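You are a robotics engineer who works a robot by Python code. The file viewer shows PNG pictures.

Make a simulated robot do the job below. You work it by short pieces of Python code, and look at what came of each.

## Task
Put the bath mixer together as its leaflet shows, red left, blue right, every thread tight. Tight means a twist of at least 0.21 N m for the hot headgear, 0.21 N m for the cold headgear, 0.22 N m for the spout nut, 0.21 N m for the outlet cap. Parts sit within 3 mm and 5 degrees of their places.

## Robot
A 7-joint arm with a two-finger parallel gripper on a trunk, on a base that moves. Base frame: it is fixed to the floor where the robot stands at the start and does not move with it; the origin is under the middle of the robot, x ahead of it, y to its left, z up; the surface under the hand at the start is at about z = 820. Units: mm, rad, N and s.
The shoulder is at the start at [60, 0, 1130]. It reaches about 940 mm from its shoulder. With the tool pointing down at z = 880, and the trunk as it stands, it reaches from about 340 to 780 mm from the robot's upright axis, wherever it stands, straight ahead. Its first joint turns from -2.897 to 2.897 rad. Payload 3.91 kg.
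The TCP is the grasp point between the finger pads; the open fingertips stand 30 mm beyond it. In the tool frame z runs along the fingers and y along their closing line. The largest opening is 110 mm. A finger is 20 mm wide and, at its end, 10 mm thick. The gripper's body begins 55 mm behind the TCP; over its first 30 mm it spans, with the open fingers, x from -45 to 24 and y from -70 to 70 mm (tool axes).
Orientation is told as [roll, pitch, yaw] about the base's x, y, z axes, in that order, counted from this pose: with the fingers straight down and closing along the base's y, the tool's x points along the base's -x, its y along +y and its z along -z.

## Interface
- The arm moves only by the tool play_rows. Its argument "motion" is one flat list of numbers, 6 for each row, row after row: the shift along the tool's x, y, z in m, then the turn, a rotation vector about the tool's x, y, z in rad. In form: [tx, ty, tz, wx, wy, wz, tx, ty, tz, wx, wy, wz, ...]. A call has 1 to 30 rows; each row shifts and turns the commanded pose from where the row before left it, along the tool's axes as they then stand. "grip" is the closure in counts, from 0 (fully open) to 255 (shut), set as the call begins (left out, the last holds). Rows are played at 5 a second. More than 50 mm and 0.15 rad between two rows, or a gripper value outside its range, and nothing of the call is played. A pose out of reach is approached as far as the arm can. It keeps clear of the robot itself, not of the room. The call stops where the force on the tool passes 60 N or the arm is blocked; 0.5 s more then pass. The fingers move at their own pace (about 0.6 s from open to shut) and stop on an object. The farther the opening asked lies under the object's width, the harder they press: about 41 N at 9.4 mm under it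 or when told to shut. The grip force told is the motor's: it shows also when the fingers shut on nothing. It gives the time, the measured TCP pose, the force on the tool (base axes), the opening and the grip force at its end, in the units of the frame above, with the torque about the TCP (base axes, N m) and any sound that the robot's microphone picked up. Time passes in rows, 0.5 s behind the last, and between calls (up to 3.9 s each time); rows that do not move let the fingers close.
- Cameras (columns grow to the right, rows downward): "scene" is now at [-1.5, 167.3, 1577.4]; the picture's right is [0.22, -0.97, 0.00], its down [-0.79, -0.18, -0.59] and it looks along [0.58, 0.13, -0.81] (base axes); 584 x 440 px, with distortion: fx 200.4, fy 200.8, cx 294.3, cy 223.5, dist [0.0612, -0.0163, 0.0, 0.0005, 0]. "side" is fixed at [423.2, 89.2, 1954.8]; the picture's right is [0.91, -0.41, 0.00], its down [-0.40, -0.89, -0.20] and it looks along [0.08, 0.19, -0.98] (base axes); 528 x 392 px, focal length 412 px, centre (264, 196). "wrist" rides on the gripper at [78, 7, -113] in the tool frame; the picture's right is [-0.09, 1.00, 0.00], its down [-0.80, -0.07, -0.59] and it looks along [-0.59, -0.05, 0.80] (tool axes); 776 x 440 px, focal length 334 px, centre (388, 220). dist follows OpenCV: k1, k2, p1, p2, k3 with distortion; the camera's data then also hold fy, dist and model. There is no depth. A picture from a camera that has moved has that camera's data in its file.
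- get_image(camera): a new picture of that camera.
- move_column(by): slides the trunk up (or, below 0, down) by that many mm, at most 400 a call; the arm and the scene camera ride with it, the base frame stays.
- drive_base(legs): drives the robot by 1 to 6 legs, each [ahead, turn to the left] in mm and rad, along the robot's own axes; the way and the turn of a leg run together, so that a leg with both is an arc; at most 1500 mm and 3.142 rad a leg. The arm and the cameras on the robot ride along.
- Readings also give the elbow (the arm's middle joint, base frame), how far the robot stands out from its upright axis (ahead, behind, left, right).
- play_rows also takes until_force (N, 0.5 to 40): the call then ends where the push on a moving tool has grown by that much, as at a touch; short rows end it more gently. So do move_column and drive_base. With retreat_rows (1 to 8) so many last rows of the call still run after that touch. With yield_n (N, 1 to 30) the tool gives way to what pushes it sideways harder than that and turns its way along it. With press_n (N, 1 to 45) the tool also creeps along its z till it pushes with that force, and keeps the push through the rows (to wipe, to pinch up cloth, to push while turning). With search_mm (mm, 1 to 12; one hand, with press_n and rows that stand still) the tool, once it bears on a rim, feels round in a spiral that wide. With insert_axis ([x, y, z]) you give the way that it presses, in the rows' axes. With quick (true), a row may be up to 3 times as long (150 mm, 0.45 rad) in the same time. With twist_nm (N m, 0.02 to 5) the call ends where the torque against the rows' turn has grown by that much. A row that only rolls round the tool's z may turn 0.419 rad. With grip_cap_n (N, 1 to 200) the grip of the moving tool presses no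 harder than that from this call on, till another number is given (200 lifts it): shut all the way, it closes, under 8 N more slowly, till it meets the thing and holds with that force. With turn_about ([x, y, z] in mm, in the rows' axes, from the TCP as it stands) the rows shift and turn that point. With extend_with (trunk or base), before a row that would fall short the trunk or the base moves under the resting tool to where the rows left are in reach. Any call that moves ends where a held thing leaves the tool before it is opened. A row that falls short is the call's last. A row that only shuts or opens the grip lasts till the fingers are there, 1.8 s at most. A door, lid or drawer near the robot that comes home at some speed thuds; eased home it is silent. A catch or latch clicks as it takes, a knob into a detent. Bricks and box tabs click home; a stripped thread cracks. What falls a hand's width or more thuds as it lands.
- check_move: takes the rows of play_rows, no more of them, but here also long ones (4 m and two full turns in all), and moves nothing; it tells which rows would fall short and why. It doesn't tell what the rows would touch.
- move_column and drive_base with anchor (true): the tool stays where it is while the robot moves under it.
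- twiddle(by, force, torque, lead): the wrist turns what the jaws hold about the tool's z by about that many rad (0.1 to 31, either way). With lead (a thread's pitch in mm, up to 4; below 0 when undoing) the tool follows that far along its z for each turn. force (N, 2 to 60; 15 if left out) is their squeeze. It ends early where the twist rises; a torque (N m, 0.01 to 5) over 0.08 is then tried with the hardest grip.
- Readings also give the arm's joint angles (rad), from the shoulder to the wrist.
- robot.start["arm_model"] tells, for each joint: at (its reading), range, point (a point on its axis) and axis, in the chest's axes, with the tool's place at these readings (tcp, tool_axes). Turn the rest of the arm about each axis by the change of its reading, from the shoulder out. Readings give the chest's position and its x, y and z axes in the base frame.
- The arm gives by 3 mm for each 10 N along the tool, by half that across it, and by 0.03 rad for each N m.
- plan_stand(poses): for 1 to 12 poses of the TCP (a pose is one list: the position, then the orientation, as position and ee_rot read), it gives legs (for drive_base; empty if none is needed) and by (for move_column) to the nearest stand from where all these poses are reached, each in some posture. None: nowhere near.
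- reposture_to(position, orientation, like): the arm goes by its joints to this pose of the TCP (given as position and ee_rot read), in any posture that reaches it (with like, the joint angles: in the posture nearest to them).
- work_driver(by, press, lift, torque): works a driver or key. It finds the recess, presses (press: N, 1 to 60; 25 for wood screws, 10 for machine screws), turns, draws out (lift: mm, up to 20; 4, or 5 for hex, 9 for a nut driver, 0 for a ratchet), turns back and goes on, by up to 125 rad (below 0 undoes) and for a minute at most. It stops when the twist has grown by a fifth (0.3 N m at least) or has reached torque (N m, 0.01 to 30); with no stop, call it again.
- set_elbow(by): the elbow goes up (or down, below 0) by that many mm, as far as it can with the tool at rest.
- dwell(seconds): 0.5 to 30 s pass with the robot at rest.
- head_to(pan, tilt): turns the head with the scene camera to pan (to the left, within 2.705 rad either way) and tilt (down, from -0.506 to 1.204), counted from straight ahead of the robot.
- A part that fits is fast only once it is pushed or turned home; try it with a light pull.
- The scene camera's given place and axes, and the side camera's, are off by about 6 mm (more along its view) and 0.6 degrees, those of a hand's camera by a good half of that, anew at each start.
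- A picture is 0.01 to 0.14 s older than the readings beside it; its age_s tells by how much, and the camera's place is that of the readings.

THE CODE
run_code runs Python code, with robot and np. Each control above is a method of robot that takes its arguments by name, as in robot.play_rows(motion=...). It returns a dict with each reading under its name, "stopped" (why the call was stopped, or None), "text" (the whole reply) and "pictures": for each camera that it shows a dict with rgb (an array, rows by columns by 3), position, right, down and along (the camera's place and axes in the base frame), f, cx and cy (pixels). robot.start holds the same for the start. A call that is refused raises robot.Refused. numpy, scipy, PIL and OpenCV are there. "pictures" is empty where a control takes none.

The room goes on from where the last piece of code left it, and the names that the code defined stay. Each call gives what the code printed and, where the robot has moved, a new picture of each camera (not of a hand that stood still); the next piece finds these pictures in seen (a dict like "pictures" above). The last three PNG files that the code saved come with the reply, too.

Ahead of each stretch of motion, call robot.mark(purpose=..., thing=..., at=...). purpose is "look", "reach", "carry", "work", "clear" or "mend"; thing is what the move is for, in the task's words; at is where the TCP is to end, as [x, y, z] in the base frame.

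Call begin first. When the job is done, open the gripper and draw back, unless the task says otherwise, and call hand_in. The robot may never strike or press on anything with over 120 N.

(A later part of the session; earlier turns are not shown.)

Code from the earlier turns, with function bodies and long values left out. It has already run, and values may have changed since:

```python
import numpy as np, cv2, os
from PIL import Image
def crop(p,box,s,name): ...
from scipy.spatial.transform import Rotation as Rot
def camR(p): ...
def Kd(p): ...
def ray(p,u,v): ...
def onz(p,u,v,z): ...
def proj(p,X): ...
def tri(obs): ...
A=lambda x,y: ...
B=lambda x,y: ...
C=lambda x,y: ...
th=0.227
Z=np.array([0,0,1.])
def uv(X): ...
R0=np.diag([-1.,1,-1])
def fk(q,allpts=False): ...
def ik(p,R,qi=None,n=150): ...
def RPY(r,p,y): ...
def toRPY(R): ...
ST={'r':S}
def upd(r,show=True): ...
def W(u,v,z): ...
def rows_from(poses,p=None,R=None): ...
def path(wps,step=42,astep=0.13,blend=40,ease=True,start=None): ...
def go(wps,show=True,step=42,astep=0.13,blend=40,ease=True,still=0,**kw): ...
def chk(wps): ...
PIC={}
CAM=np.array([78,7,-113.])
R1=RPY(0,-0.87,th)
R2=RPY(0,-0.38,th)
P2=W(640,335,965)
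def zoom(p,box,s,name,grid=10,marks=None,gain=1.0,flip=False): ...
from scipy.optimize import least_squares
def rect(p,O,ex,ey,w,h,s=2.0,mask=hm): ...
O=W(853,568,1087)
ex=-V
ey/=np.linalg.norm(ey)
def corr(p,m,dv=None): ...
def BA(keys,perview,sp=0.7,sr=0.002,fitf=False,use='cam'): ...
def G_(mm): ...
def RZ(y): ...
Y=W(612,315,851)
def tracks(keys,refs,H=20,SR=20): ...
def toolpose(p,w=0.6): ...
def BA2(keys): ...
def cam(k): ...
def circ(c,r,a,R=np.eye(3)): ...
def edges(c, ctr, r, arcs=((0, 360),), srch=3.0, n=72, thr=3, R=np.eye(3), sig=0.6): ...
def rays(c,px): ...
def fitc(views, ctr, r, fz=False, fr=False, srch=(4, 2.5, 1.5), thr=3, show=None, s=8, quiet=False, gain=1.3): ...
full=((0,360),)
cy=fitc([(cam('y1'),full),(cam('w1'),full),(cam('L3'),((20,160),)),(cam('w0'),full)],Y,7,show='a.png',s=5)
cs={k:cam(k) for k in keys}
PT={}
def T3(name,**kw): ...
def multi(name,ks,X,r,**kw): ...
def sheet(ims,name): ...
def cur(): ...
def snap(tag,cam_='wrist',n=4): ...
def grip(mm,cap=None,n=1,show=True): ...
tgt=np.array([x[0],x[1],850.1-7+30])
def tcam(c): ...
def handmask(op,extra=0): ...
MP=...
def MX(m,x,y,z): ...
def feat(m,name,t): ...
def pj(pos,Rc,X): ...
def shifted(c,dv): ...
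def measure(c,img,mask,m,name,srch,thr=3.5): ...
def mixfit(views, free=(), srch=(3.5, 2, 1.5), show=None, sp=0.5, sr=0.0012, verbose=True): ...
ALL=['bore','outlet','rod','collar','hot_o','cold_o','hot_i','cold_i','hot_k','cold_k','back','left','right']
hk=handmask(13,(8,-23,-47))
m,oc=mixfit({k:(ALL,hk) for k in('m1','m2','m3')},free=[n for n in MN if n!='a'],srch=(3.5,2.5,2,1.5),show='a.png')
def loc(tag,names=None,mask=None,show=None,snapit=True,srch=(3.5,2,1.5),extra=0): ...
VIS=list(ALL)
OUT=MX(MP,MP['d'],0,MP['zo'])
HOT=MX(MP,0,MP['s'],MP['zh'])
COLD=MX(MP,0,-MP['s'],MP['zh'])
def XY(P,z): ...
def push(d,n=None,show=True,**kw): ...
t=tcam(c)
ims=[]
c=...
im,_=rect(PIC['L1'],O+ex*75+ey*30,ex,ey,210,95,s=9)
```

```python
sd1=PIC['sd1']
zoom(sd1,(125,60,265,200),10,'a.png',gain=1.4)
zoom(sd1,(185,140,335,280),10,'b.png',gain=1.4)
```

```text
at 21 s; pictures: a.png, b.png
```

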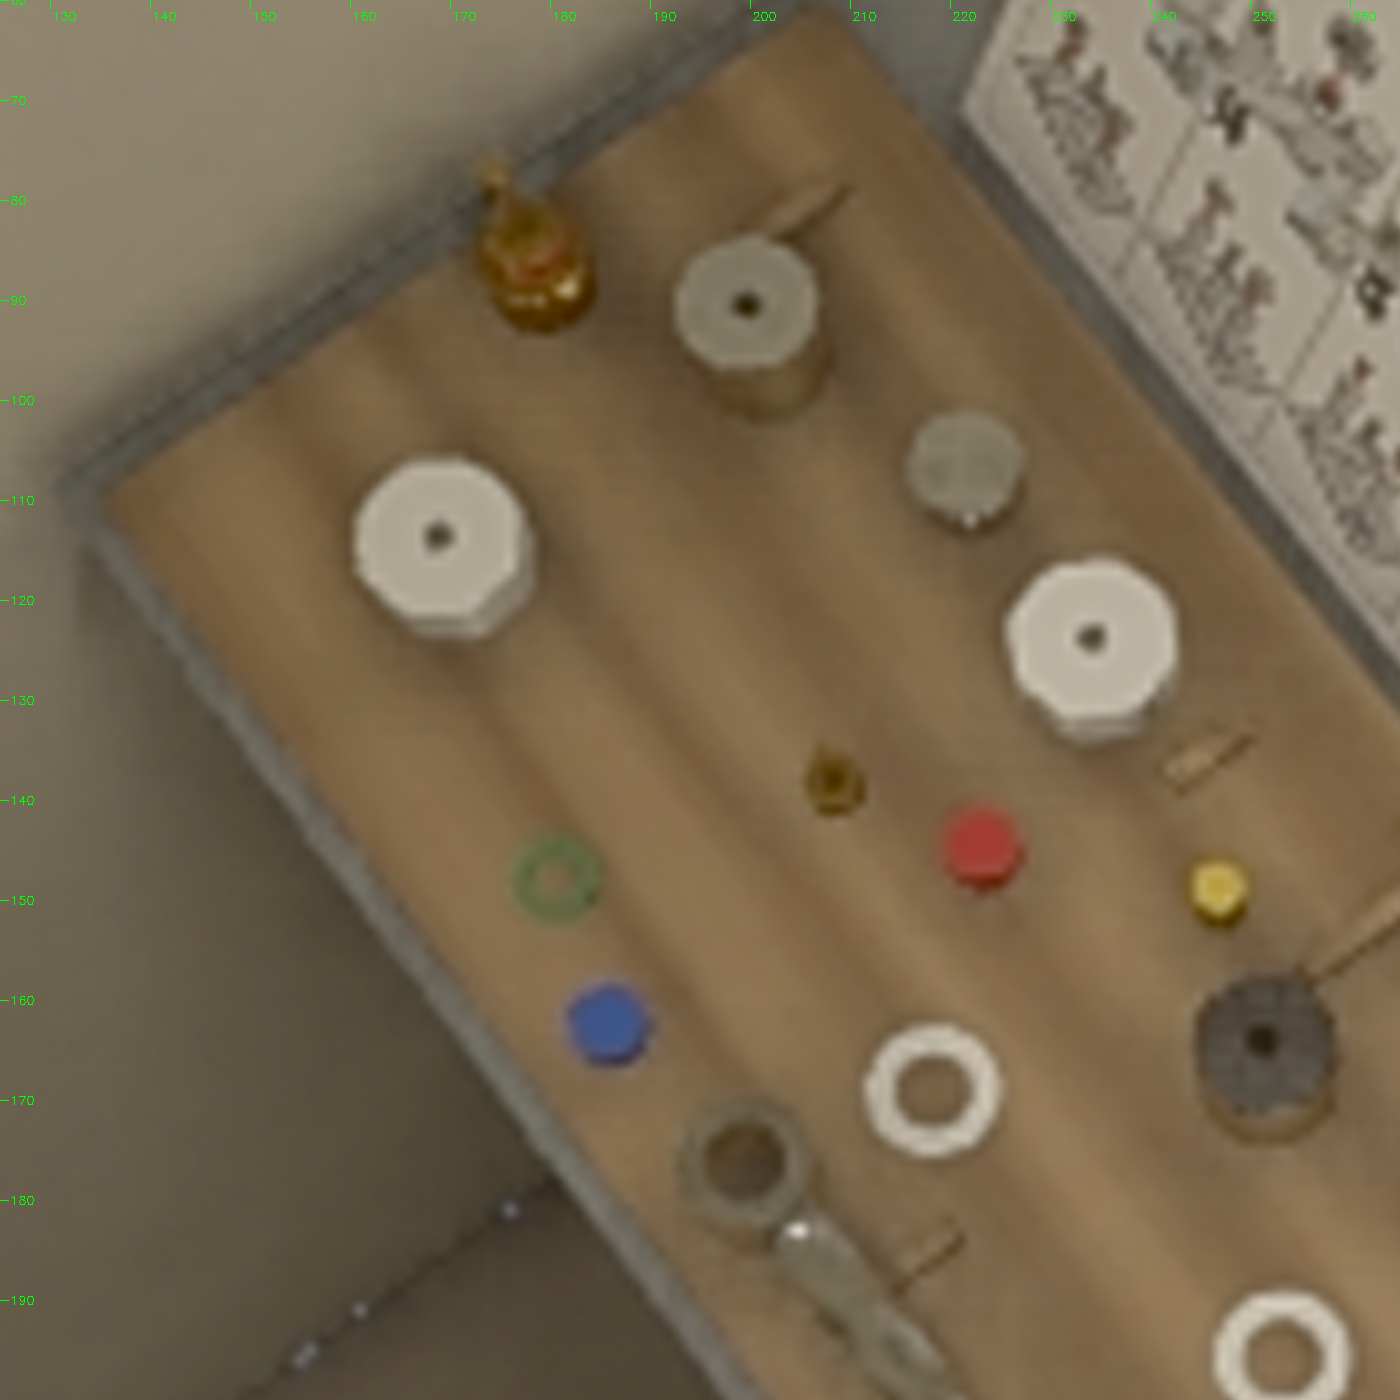

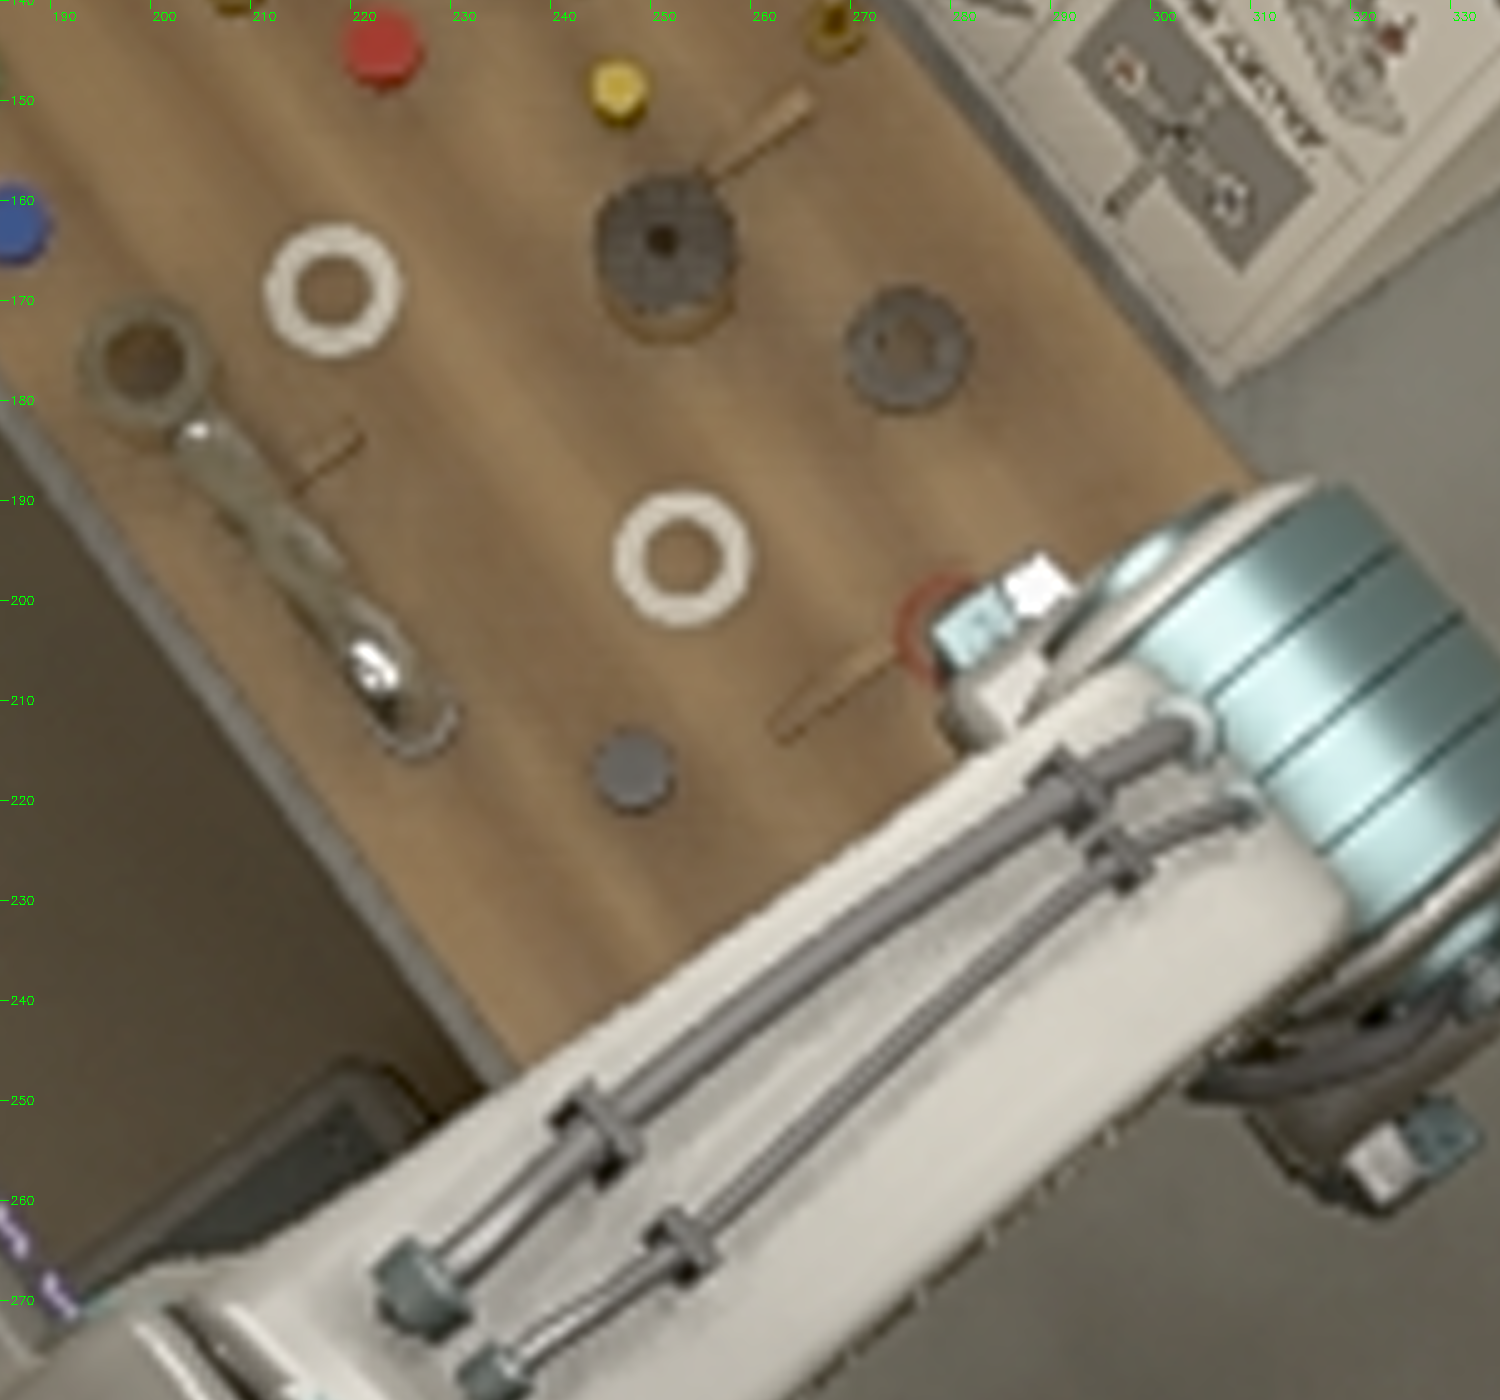

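```python
print(T3('shroud2',y1=(722,256),L3=(763,-5)) if False else '')
KP=[(cy[:3],(246.8,148.7)),(PT['nut'][:3],(275.8,174.8)),(PT['red'][:3],(223.0,144.3)),(PT['handle1'][:3],(234.1,123.6)),(PT['white1'][:3],(253.2,195.7)),
([519,394.6,862.6],(251.1,164.0)),(HOT,(399.8,244.5)),(COLD,(428.5,299.3)),(OUT,(433.8,261)),(MX(MP,MP['b'],-MP['L'],MP['zp']),(456.6,300.6)),(onz(cs['y1'],722,256,862.6),(199.6,90.5)),([649.13,298.31,824.06],(307.3,178.0))]
def pnp(p,KP):
    X=np.array([k[0] for k in KP],float);q=np.array([k[1] for k in KP])
    def mk(x):
        Rc=Rot.from_rotvec(x[3:]).as_matrix()@camR(p); d=dict(p); d.update(position=p['position']+x[:3],right=Rc[:,0],down=Rc[:,1],along=Rc[:,2]); return d
    s=least_squares(lambda x:np.r_[((proj(mk(x),X)-q)/0.25).ravel(),x[:3]/8,x[3:]/0.012],np.zeros(6),loss='soft_l1',x_scale=[1,1,1,.001,.001,.001]); print(s.x*[1,1,1,1e3,1e3,1e3],'\n',(proj(mk(s.x),X)-q).T); return mk(s.x)
SD=pnp(sd1,KP)
POS={}
for nm,q,z in [('green',(180.6,147.8),829),('blue',(185.8,162.1),839),('white2',(218.4,169.0),829),('hub',(199.5,176),863),('spoutend',(226.3,211.5),835),('black',(248.3,216.8),845),('cap',(221.7,106.4),848),('handle2',(168.8,113.5),854),('shroud2',(199.6,90.5),862.6),('jumper2',(208.5,138.6),833.5),('hgL',(179,87),835),('ringA',B(560,960),829),('ringB',B(643,815),829),('hgR',B(737,861),845),('boardFL',(134.5,109.3),827),('wall1',(131,108),823),('wall2',(199,60),823)]:
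    POS[nm]=onz(SD,*q,z); print(nm,POS[nm],uv(POS[nm]))
```

```text
[ 1.88 -2.29  8.12  2.08  5.41 -1.4 ] 
 [[ 0.06  0.02  0.07  0.15  0.11  0.05 -0.37  0.36 -0.08 -0.   -0.48 -0.13]
 [-0.08 -0.06  0.09  0.25 -0.18  0.07 -0.1   0.12 -0.11  0.05 -0.97  1.16]]
green [356.6  533.16 829.  ] [467.44 439.23]
blue [354.62 483.67 839.  ] [454.38 391.45]
white2 [430.92 429.52 829.  ] [516.53 321.52]
hub [375.42 422.56 863.  ] [460.89 327.23]
spoutend [402.71 306.21 835.  ] [461.3  207.72]
black [452.01 265.65 845.  ] [500.2 157.1]
cap [513.51 592.51 848.  ] [633.69 461.74]
handle2 [366.12 633.13 854.  ] [499.22 534.49]
shroud2 [473.76 657.56 862.6 ] [609.59 534.07]
jumper2 [440.68 523.61 833.5 ] [547.22 411.  ]
hgL [423.74 707.69 835.  ] [572.14 594.17]
ringA [454.72 197.73 829.  ] [487.56  90.32]
ringB [549.47 266.07 829.  ] [595.25 135.59]
hgR [592.83 207.62 845.  ] [624.35  68.88]
boardFL [277.43 700.96 827.  ] [428.06 620.54]
wall1 [268.92 711.3  823.  ] [422.11 632.53]
wall2 [512.39 771.16 823.  ] [672.79 636.06]
at 21 s; pictures: none, as the robot has not moved
```

```python
robot.mark(purpose='clear',thing='yellow cartridge',at=XY(OUT,965).tolist())
grip(32)
g=POS['green']; yaw=0.85
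robot.mark(purpose='reach',thing='green ring',at=XY(g,857).tolist())
go([(XY(OUT,975),RZ(0)),(np.array([800,60,985.]),RZ(0.1)),(XY(g,940)+[25,-30,0],RZ(yaw)),(XY(g,887),RZ(yaw))],blend=25,grip=G_(36))
c=snap('g1')
x=fitc([(c,full)],g,11.8,fz=True,srch=(3,2,1.5),show='a.png');print('tool',c['tcp'],c['R'].T@(x[:3]-c['tcp']))
xi=fitc([(c,full)],x[:3],8.2,fz=True,srch=(2,1.5,1))
```

```text
t 22.1 stop: None pos [839.5, -44.8, 924.5] rot [-0.005, -0.003, 0.005] F [-1.5, -0.1, 0.3] T [0.01, -0.01, -0.01] open 32.4 ff 0.0
   > mean force: [-0.14, -0.05, 0.0]
   > joints allow a turn about the tool's z of: [3.491, -3.316]
t 26.9 stop: None pos [357.1, 535.8, 880.5] rot [0.001, 0.005, 0.848] F [-0.3, -0.2, 0.4] T [-0.02, -0.02, -0.01] open 36.1 ff 0.1
   > joints allow a turn about the tool's z of: [3.491, -4.189]
   err [ 0.5   2.64 -6.5 ] [-0.0031, 0.0041, -0.002] q [-0.623, 0.675, 0.513, 1.782, -0.436, 0.805, 0.726]
circle [356.84 532.91 829.  ] dia 24.59 med res px 0.21 [71]
tool [356.87 536.4  880.67] [ 2.4  -2.36 51.68]
circle [357.39 533.26 829.  ] dia 16.36 med res px 0.12 [69]
at 27 s; pictures: scene, wrist, side, a.png
```

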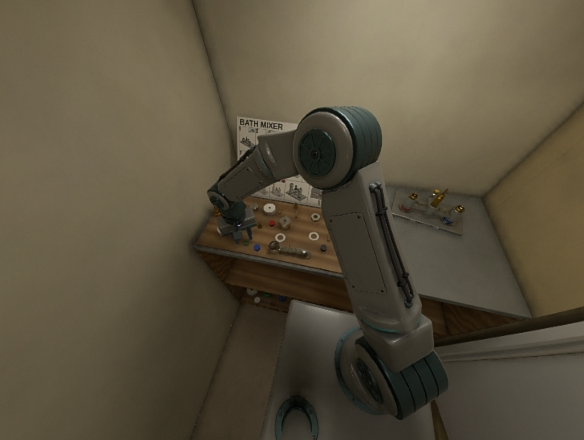

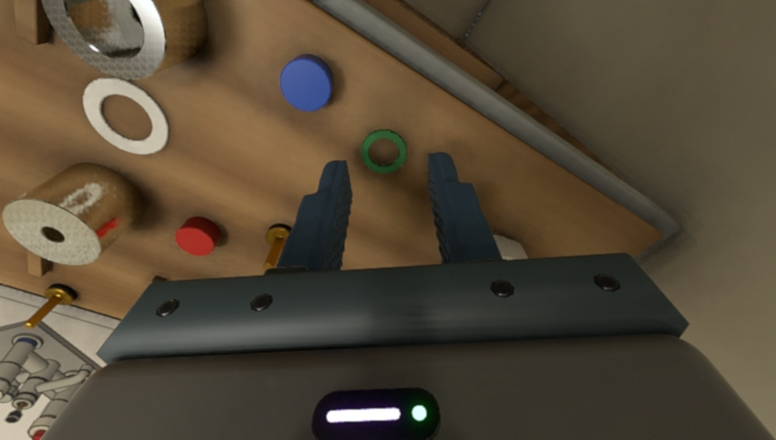

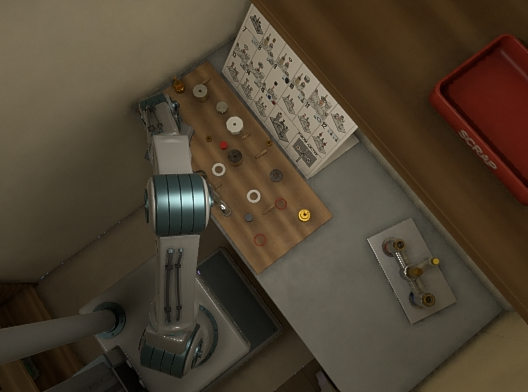

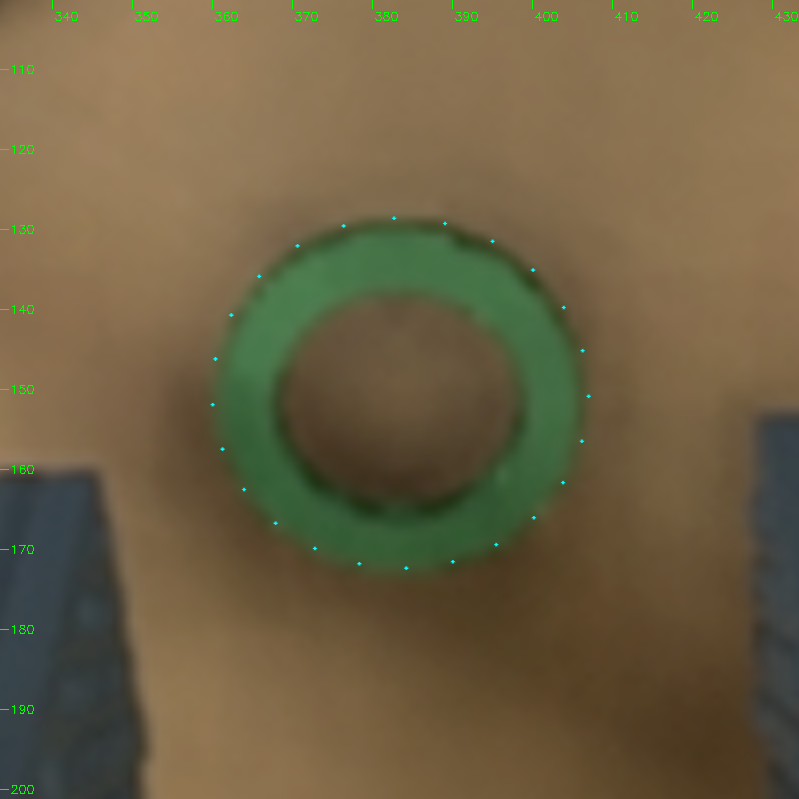

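```python
def T_(p,R): T=np.eye(4);T[:3,:3]=R;T[:3,3]=p;return T
rd=lambda k:T_(PIC[k]['tcp'],PIC[k]['R']); fu=lambda k:T_(cam(k)['tcp'],cam(k)['R']); lo=lambda k:T_(cs[k]['tcp'],cs[k]['R'])
seq=[(rd('w1'),T_(W(540,255,1110)-R1@CAM,R1),'L1'),('col',None,'L2'),(rd('L2'),T_(P2,R2),'L3'),(rd('L3'),T_(Y+60*Z,RZ(th+.4)),'y1'),(fu('y1c'),T_(tgt,RZ(th+.4)),'y2'),
(fu('y3'),T_([805,45,1000],RZ(0)),'m1'),(fu('m1'),T_([827.02,-34.46,990],RZ(0)),'m2'),(fu('m2'),T_([837.65,-43.87,942.4],RZ(0)),'m3'),(lo('m3'),T_(XY(OUT,920.7),RZ(0)),'m4'),
(lo('m4'),T_(cs['m4']['tcp']-3.5*Z,cs['m4']['R']),'m5'),(T_([839.5,-44.8,924.5],RPY(-.005,-.003,.005)),T_(XY(g,887),RZ(.85)),'g1')]
def run(x,pr=False):
    Cm=fu('w1').copy();Cm[:3,3]+=x[:3];Cm[:3,:3]=Rot.from_rotvec(x[3:]).as_matrix()@Cm[:3,:3];o=[]
    for a,b,k in seq:
        if isinstance(a,str): Cm[2,3]-=100
        else: Cm=Cm@np.linalg.inv(a)@b
        M=fu(k);e=np.r_[M[:3,3]-Cm[:3,3],Rot.from_matrix(M[:3,:3]@Cm[:3,:3].T).as_rotvec()*1e3]
        if pr: print(k,e)
        if k not in('m4','m5'): o+=list(e/[1,1,1,5,5,5])
    return np.array(o)
s=least_squares(run,np.zeros(6),x_scale=[1,1,1,.003,.003,.003]);print(s.x*[1,1,1,1e3,1e3,1e3]);run(s.x,True)
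print(ST['r']['text'])
```

```text
[-0.28 -0.48  0.    0.05 -0.78 -1.75]
L1 [-0.96 -0.26  0.18 -1.    1.75 -3.21]
L2 [-0.19 -0.33  0.42 -0.95  0.26 -1.81]
L3 [ 0.35  0.38  0.69 -1.26 -2.05  5.61]
y1 [-0.02 -0.12 -0.39 -2.61  0.76  5.79]
y2 [-1.01 -0.42 -0.16 -2.56 -3.69 -2.37]
m1 [-0.55  0.55 -0.62 -3.13 -1.06  5.5 ]
m2 [ 1.05 -0.75 -0.17  0.77  0.18  1.14]
m3 [ 0.33 -0.76  0.17  3.92  0.72 -3.15]
m4 [ 1.22 -0.8   2.91  0.66 -4.08  1.74]
m5 [ 1.43 -0.6   6.25  0.37 -3.74  1.47]
g1 [ 1.    1.72 -0.12 -1.36  1.55  1.29]
time: 26.9
position: [357.1, 535.8, 880.5]
ee_rot: [0.001, 0.005, 0.848]
ft_force: [-0.3, -0.2, 0.4]
torque: [-0.02, -0.02, -0.01]
opening: 36.1
finger_force: 0.1
joint angles: [-0.623, 0.675, 0.513, 1.782, -0.436, 0.805, 0.726]
elbow: [343.7, 260.5, 1305.1]
joints allow a turn about the tool's z of: [3.491, -4.189]
trunk travel left (down, up): [-475.0, 135.0]
robot x, y, heading: [122.0, 36.9, 0.227]
stands out: [389.0, 258.0, 493.0, 258.0]
chest position: [123.5, 39.9, 1028.6]
chest axes: [[0.9753, 0.221, 0.0], [-0.221, 0.9753, -0.0001], [0.0, 0.0001, 1.0]]
head pan, tilt: [0.225, 0.937]
at 27 s; pictures: none, as the robot has not moved
```

```python
Cm=fu('w1').copy();Cm[:3,3]+=s.x[:3];Cm[:3,:3]=Rot.from_rotvec(s.x[3:]).as_matrix()@Cm[:3,:3]
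for a,b,k in seq:
    if isinstance(a,str): Cm[2,3]-=100
    else: Cm=Cm@np.linalg.inv(a)@b
CMD=[Cm[:3,3].copy(),Cm[:3,:3].copy()]
def sync(a=1.0,ar=None):
    p,R=cur(); ar=a if ar is None else ar
    CMD[0]=CMD[0]+a*(p-CMD[0]); CMD[1]=Rot.from_rotvec(ar*Rot.from_matrix(R@CMD[1].T).as_rotvec()).as_matrix()@CMD[1]
def play(ps,show=True,**kw):
    r=None
    while ps:
        ch,ps=ps[:30],ps[30:]; start=(CMD[0].copy(),CMD[1].copy())
        r=upd(robot.play_rows(motion=rows_from(ch,*CMD),**kw),show and not ps)
        if r['stopped']:
            if ps or not show: upd(r)
            p=np.array(r['position']); R=RPY(*r['ee_rot'])
            allp=[start]+ch; i=int(np.argmin([np.linalg.norm(q[0]-p)+300*Rot.from_matrix(q[1]@R.T).magnitude() for q in allp]))
            turned=Rot.from_matrix(ch[-1][1]@start[1].T).magnitude()>0.03
            CMD[0]=p.copy(); CMD[1]=R if turned else allp[i][1]; ST['unsure']=True
            return r
        CMD[0],CMD[1]=ch[-1][0].copy(),ch[-1][1].copy()
    return r
def go(wps,show=True,step=42,astep=0.13,blend=40,ease=True,still=0,rel=False,**kw):
    off=(CMD[0]-cur()[0]) if rel else np.zeros(3)
    ps=path([(np.array(a,float)+off,b) for a,b in wps],step,astep,blend,ease,start=tuple(CMD)); ps+=[ps[-1]]*still
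    r=play(ps,show,**kw)
    if show: print('   meas-aim',np.array(r['position'])-wps[-1][0],Rot.from_matrix(RPY(*r['ee_rot'])@ps[-1][1].T).as_rotvec()*1e3,'q',r['joint angles'])
    return r
def lin(a,b,R,st):
    n=max(1,int(np.ceil(np.linalg.norm(b-a)/st))); return [(a+(b-a)*i/n,R) for i in range(1,n+1)]
def down(P,z1,z2,R,F,st1=5,st2=2,rel=True,still=0,**kw):
    # over P at height z1, then straight down to z2 or to a touch
    off=(CMD[0]-cur()[0]) if rel else np.zeros(3); a=XY(P,z1)+off; b=XY(P,z2)+off
    ps=lin(CMD[0],a,R,st1)+lin(a,b,R,st2); ps+=[ps[-1]]*still
    r=play(ps,until_force=F,**kw); print('   meas-aim',np.array(r['position'])-XY(P,z2),'cmd',CMD[0]); return r
g=np.array([357.3,533.2,829])
robot.mark(purpose='reach',thing='green ring',at=XY(g,857).tolist())
down(g,863,853,RZ(yaw),2.0,st2=1.5,grip=G_(32))
c=snap('g2')
xi=fitc([(c,full)],g,8.2,fz=True,srch=(2,1.5,1),show='a.png');print('tool',c['tcp'],c['R'].T@(xi[:3]-c['tcp']))
```

```text
t 29.0 stop: stopped in row 8: the force on the tool changed by as much as was asked; the commanded pose now lies on the row's line, as far along as the tool got pos [355.7, 531.5, 860.3] rot [-0.002, -0.002, 0.847] F [-0.2, -0.8, 1.0] T [-0.05, 0.02, 0.02] open 31.9 ff 0.0
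   > joints allow a turn about the tool's z of: [3.491, -4.189]
   > stopped in row 8: the force on the tool changed by as much as was asked; the commanded pose now lies on the row's line, as far along as the tool got
   meas-aim [-1.6 -1.7  7.3] cmd [355.7 531.5 860.3]
circle [357.44 532.63 829.  ] dia 16.15 med res px 0.2 [72]
tool [356.66 532.39 859.77] [-0.64 -0.39 30.78]
at 29 s; pictures: scene, wrist, side, a.png
```

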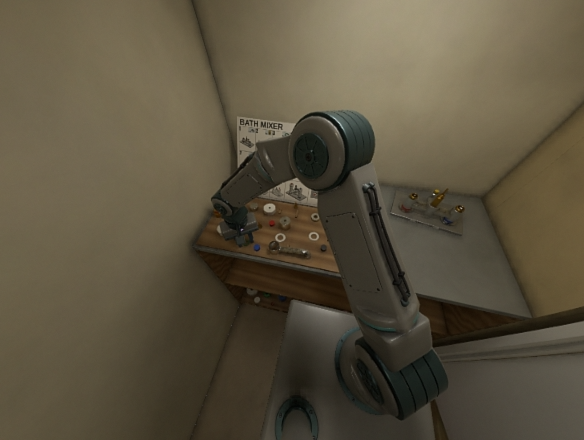

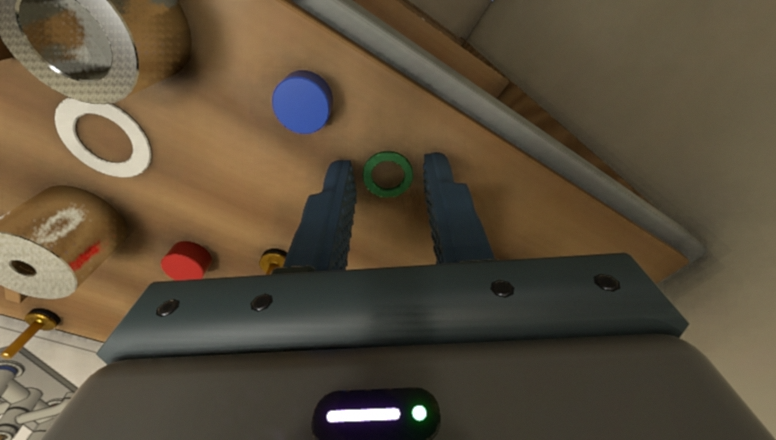

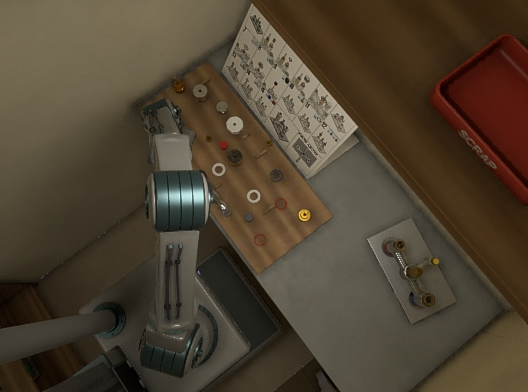

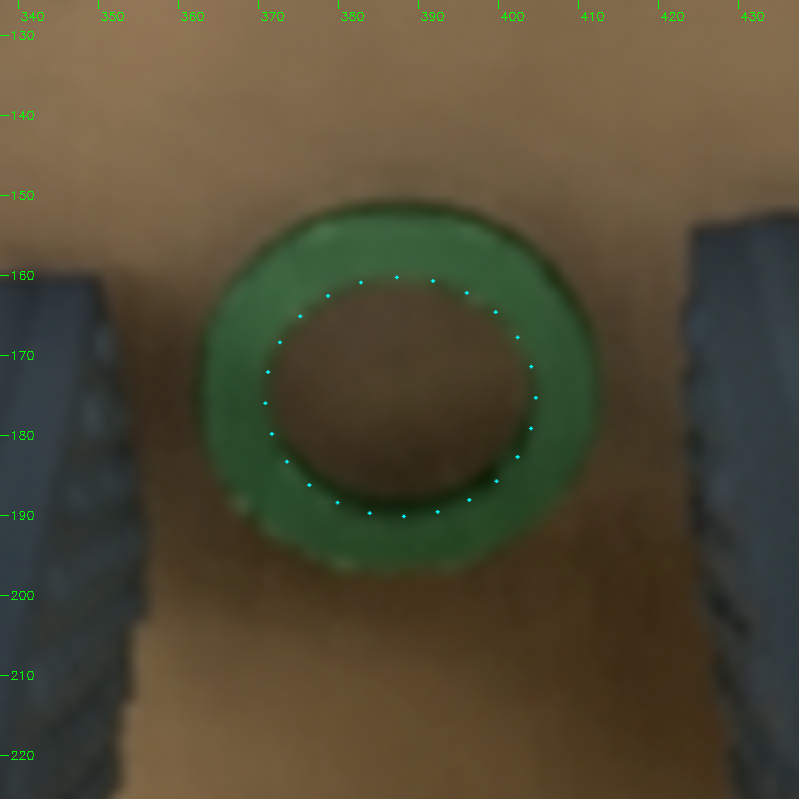

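```python
CMD[0]=cur()[0]
def nudge(d,n=None,still=3,R=None,**kw):
    d=np.array(d,float); n=n or max(1,int(np.ceil(np.linalg.norm(d)/2))); R=CMD[1] if R is None else R
    ps=[(CMD[0]+d*i/n,R) for i in range(1,n+1)]; ps+=[ps[-1]]*still
    return play(ps,**kw)
nudge([0.4,0.2,-2.0],still=2)
c=snap('g3')
xi=fitc([(c,full)],g,8.2,fz=True,srch=(2,1.5,1));print('tool',c['tcp'],c['R'].T@(xi[:3]-c['tcp']))
```

```text
t 29.9 stop: None pos [355.8, 531.4, 860.2] rot [0.0, -0.004, 0.847] F [-0.1, 1.5, 2.8] T [0.04, 0.1, -0.01] open 32.3 ff 0.0
   > mean force: [-0.62, 0.86, 2.77]
   > joints allow a turn about the tool's z of: [3.491, -4.189]
circle [356.49 533.1  829.  ] dia 16.2 med res px 0.19 [71]
tool [355.64 532.59 860.01] [-0.84 -0.31 31.01]
at 30 s; pictures: scene, wrist, side
```

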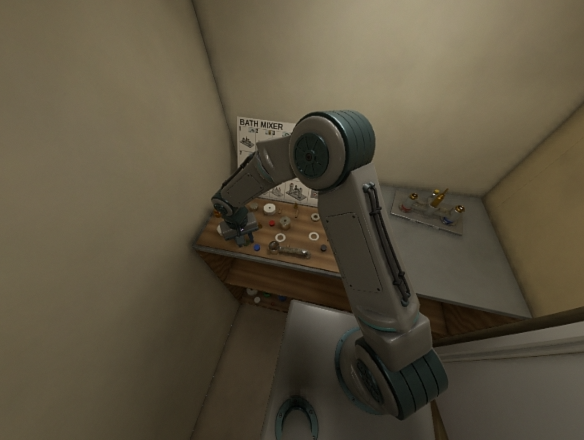

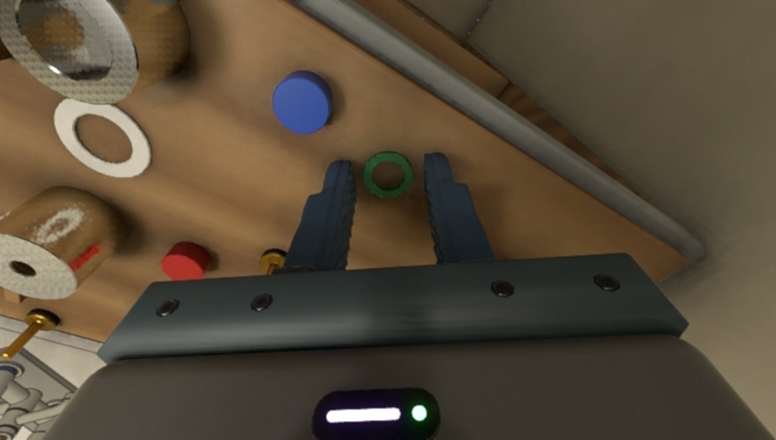

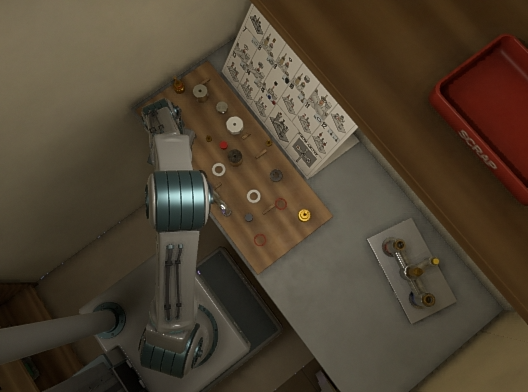

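```python
def grip(mm,cap=None,n=1,show=True):
    kw={} if cap is None else dict(grip_cap_n=cap)
    return play([(CMD[0].copy(),CMD[1].copy())]*n,show,grip=G_(mm),**kw)
robot.mark(purpose='work',thing='green ring',at=XY(g,860).tolist())
grip(0,cap=12)
c=snap('g4')
ims=[]
ims.append(multi('red',dict(y1=full,y2=full,g1=full,g2=full),PT['red'][:3],10.9,srch=(3,2,1.5)))
x=PT['red'].copy()
def near(k,X,half=60):
    a=proj(cs[k],X-10*Z)-proj(cs[k],X); an=np.degrees(np.arctan2(a[1],a[0])); return ((an-half,an+half),)
ims.append(multi('redbase',{k:near(k,x[:3]) for k in('y1','y2','g1','g2')},XY(x,829),x[3],srch=(3,2,1.5),fr=True))
ims.append(multi('shroud1',dict(y1=full,y2=full,g1=full,g2=full),[485.7,435.6,862.6],20.3,srch=(4,2,1.5)))
x=PT['shroud1'].copy()
ims.append(multi('shroud1base',{k:near(k,x[:3],45) for k in('y1','y2','g1','g2')},XY(x,829),x[3],srch=(3,2,1.5),fr=True))
sheet(ims,'a.png')
zoom(c,(335,125,440,225),8,'b.png',gain=1.4)
```

```text
t 30.9 stop: None pos [355.1, 531.6, 860.7] rot [0.0, -0.002, 0.847] F [-0.2, -0.9, 3.7] T [-0.01, 0.05, 0.0] open 23.4 ff 11.6
   > mean force: [-0.05, -0.14, 2.97]
   > joints allow a turn about the tool's z of: [3.491, -4.189]
red: circle [471.48 487.35 840.33] dia 21.77 med res px 0.43 [72, 57, 66, 56]
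redbase: circle [471.71 487.4  829.29] dia 21.77 med res px 0.2 [22, 18, 19, 19]
shroud1: circle [485.58 435.18 864.83] dia 40.27 med res px 0.43 [62, 62, 27, 18]
shroud1base: circle [485.77 434.66 828.8 ] dia 40.27 med res px 0.36 [17, 16, 13, 10]
at 31 s; pictures: scene, wrist, side, t.png, a.png, b.png
```

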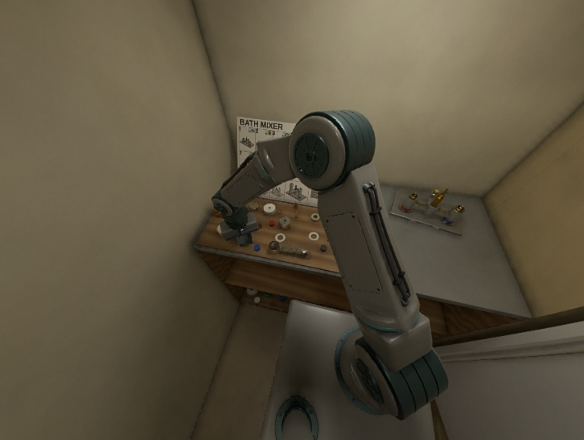

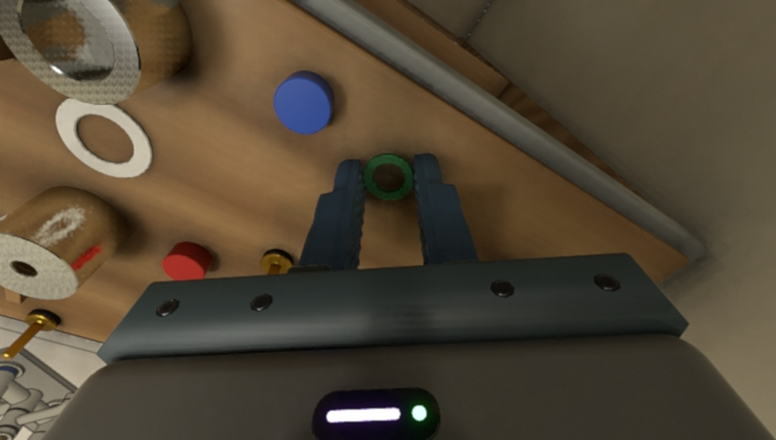

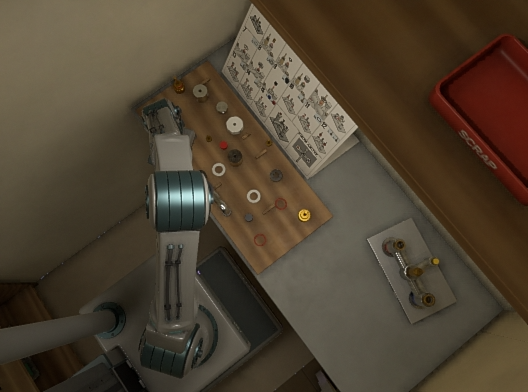

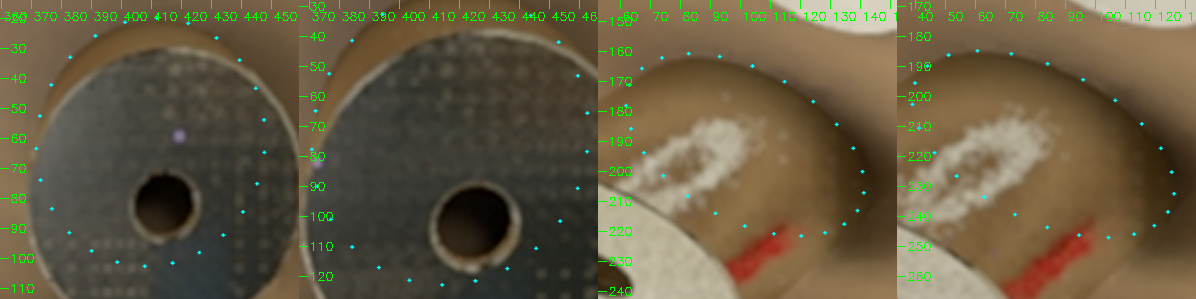

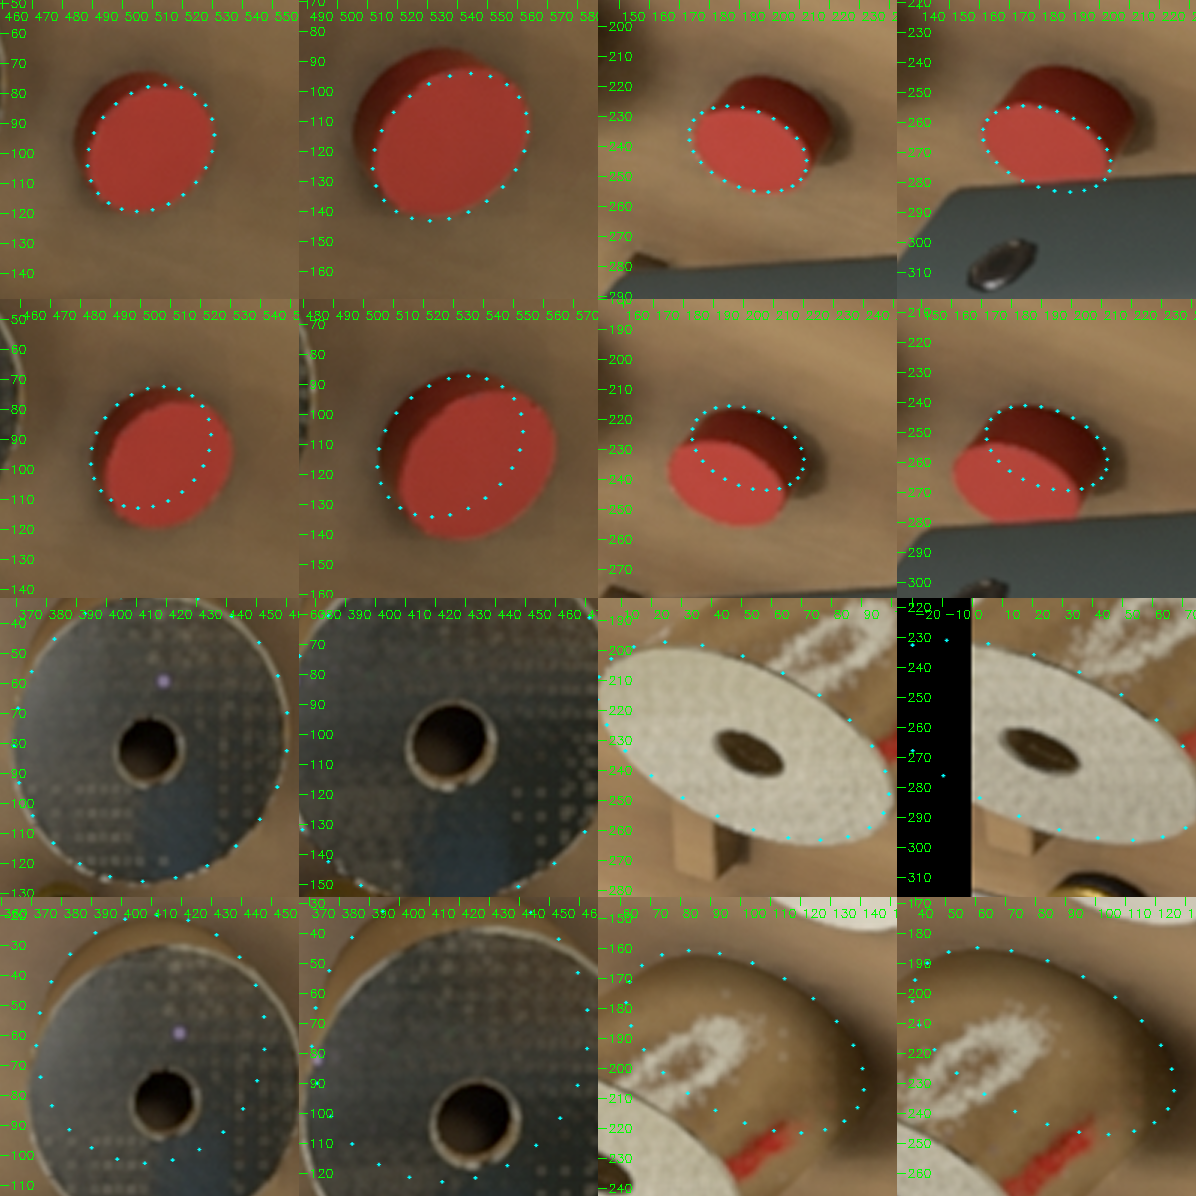

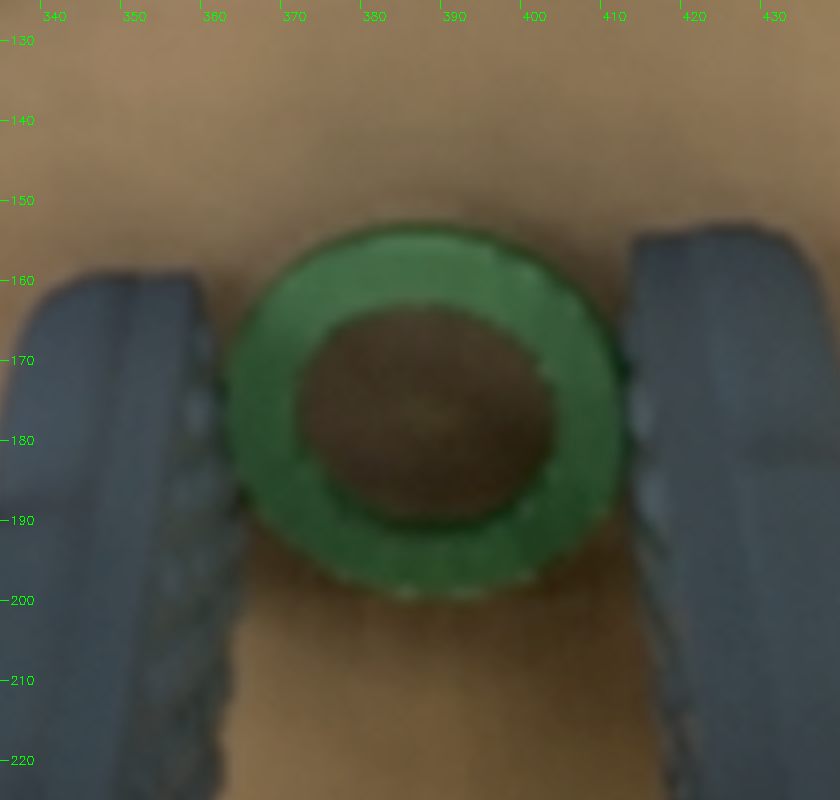

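```python
ZB=829.2
robot.mark(purpose='carry',thing='green ring',at=XY(OUT,921).tolist())
go([(XY(g,945),RZ(yaw)),(np.array([805,55,975.]),RZ(0.08)),(XY(OUT,962)+[0,8,0],RZ(0)),(XY(OUT,942),RZ(0))],blend=25)
c=loc('g5',names=[n for n in ALL if n not in('bore','outlet')],extra=(13,-27,-31))
t=tcam(c)
for z in(-28,-29.5):
    xo=fitc([(t,((20,160),(200,340)))],[0,0,z],12,fz=True,srch=(3,2,1.5)); xi=fitc([(t,full)],xo[:3],8,fz=True,srch=(2,1.5,1))
zoom(c,(335,115,440,215),8,'b.png',gain=1.4,marks=[proj(c,circ(XY(OUT,900.2),7.1,np.arange(24)*np.pi/12))])
```

```text
t 35.8 stop: None pos [837.8, -45.6, 945.7] rot [-0.001, -0.005, 0.002] F [-0.1, -0.5, -0.9] T [-0.02, 0.0, 0.01] open 23.3 ff 11.6
   > joints allow a turn about the tool's z of: [3.491, -3.316]
   meas-aim [-0.32 -1.41  3.7 ] [-0.99 -5.    2.  ] q [0.483, 0.911, 0.239, 1.025, -0.199, 1.22, -0.045]
n 388 med px 0.21
   g5 [-0.11  1.24 -0.35  1.95  0.24 -0.71]
   tcp [838.66 -45.77 945.3 ] rpy mrad [ 2.55 -5.26  1.41]
circle [  0.01   0.38 -28.  ] dia 24.37 med res px 0.23 [49]
circle [ -0.14   0.36 -28.  ] dia 14.75 med res px 0.32 [60]
circle [  0.83   0.3  -29.5 ] dia 24.65 med res px 0.25 [50]
circle [  0.7    0.29 -29.5 ] dia 14.9 med res px 0.33 [60]
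at 36 s; pictures: scene, wrist, side, b.png
```

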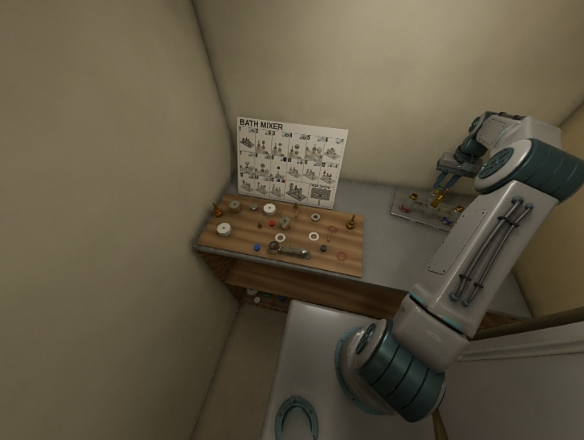

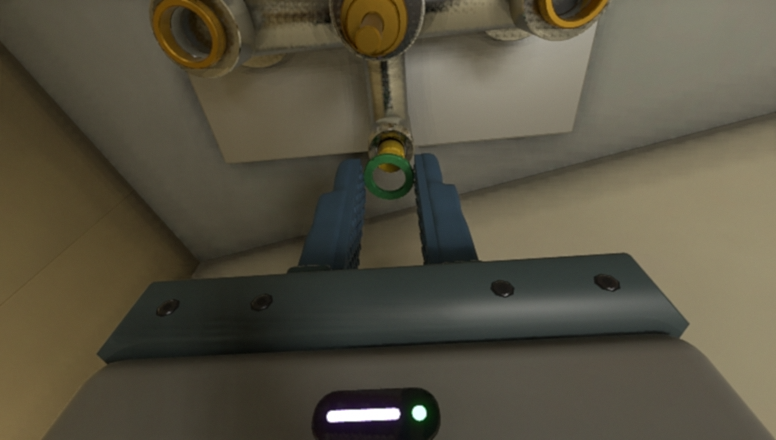

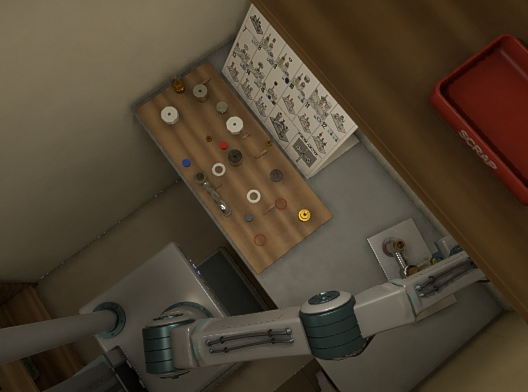

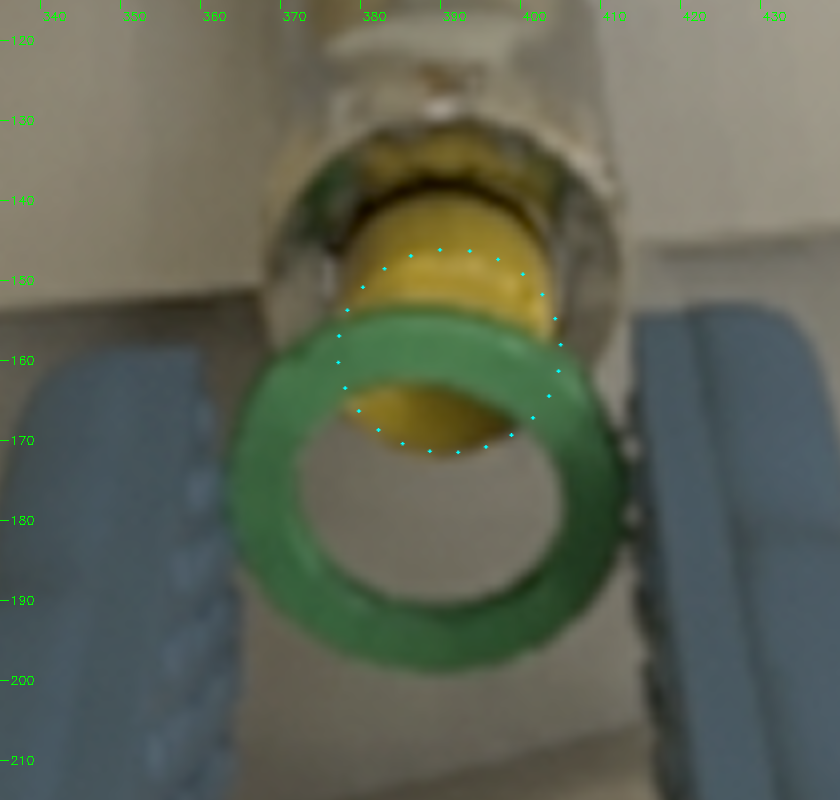

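```python
def fit_tilt(c,ctr,r,arcs=full,srch=(3,2,1.5),fz=True,thr=3):
    x=np.r_[ctr,r,0,0].astype(float); free=np.array([1,1,not fz,fz,1,1],bool)
    for sr in srch:
        Rr=Rot.from_rotvec([x[4],x[5],0]).as_matrix(); e=edges(c,x[:3],x[3],arcs,sr,R=Rr,thr=thr)
        def res(y):
            xx=x.copy();xx[free]=y;n=Rot.from_rotvec([xx[4],xx[5],0]).as_matrix()[:,2]
            d=rays(c,e);t=((xx[:3]-c['position'])@n)/(d@n);X=c['position']+d*t[:,None]
            return (np.linalg.norm(X-xx[:3],axis=1)-xx[3])*334/t
        so=least_squares(res,x[free],loss='cauchy',f_scale=0.4);x[free]=so.x
    print('tilt fit',x[:3],'dia',round(2*x[3],2),'deg about x,y',np.degrees(x[4:]),'res',np.median(np.abs(so.fun)).round(2),len(e)); return x
for k in('g2','g4','g5'):
    t=tcam(cs[k]); print(k); fit_tilt(t,[0,0,-29],12); fit_tilt(t,[0,0,-29],7.8,srch=(2,1.5,1))
```

```text
g2
tilt fit [ -0.9   -0.27 -29.  ] dia 23.67 deg about x,y [-2.65 -6.41] res 0.28 72
tilt fit [ -0.34  -0.31 -29.  ] dia 15.97 deg about x,y [2.98 0.28] res 0.14 72
g4
tilt fit [  0.78  -0.67 -29.  ] dia 25.21 deg about x,y [9.   1.81] res 0.36 63
tilt fit [  0.92  -0.24 -29.  ] dia 15.74 deg about x,y [ 4.22 -1.53] res 0.14 67
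g5
tilt fit [  0.38  -0.18 -29.  ] dia 24.32 deg about x,y [ 5.38 -2.96] res 0.19 66
tilt fit [  0.41   0.04 -29.  ] dia 15.61 deg about x,y [8.45 5.47] res 0.11 70
at 36 s; pictures: none, as the robot has not moved
```

```python
sync(1.0,0.5)
NOUT=[n for n in ALL if n not in('bore','outlet')]
go([(XY(OUT,934)+[-0.4,0,0],RZ(0))],step=6,rel=True)
c=loc('g6',names=NOUT,extra=(13,-27,-31))
rc=c['tcp']+c['R']@R0.T@np.array([0.4,0,-29]); print('ring - cartridge',rc-XY(OUT,900.2))
zoom(c,(335,115,440,215),8,'b.png',gain=1.4,marks=[proj(c,circ(XY(OUT,900.2),7.1,np.arange(24)*np.pi/12))])
```

```text
t 36.8 stop: None pos [837.0, -44.5, 932.8] rot [-0.006, 0.001, 0.001] F [0.0, -0.1, 0.0] T [-0.03, 0.0, 0.01] open 23.3 ff 11.3
   > joints allow a turn about the tool's z of: [3.491, -3.316]
   meas-aim [-0.72 -0.31 -1.2 ] [-6.  1.  1.] q [0.48, 0.92, 0.232, 1.044, -0.204, 1.199, -0.04]
n 383 med px 0.2
   g6 [-0.42 -0.16 -0.24  2.75  0.82 -0.01]
   tcp [836.7  -44.8  932.49] rpy mrad [-2.13  2.63  1.54]
ring - cartridge [-1.1  -0.67  3.29]
at 37 s; pictures: scene, wrist, side, b.png
```

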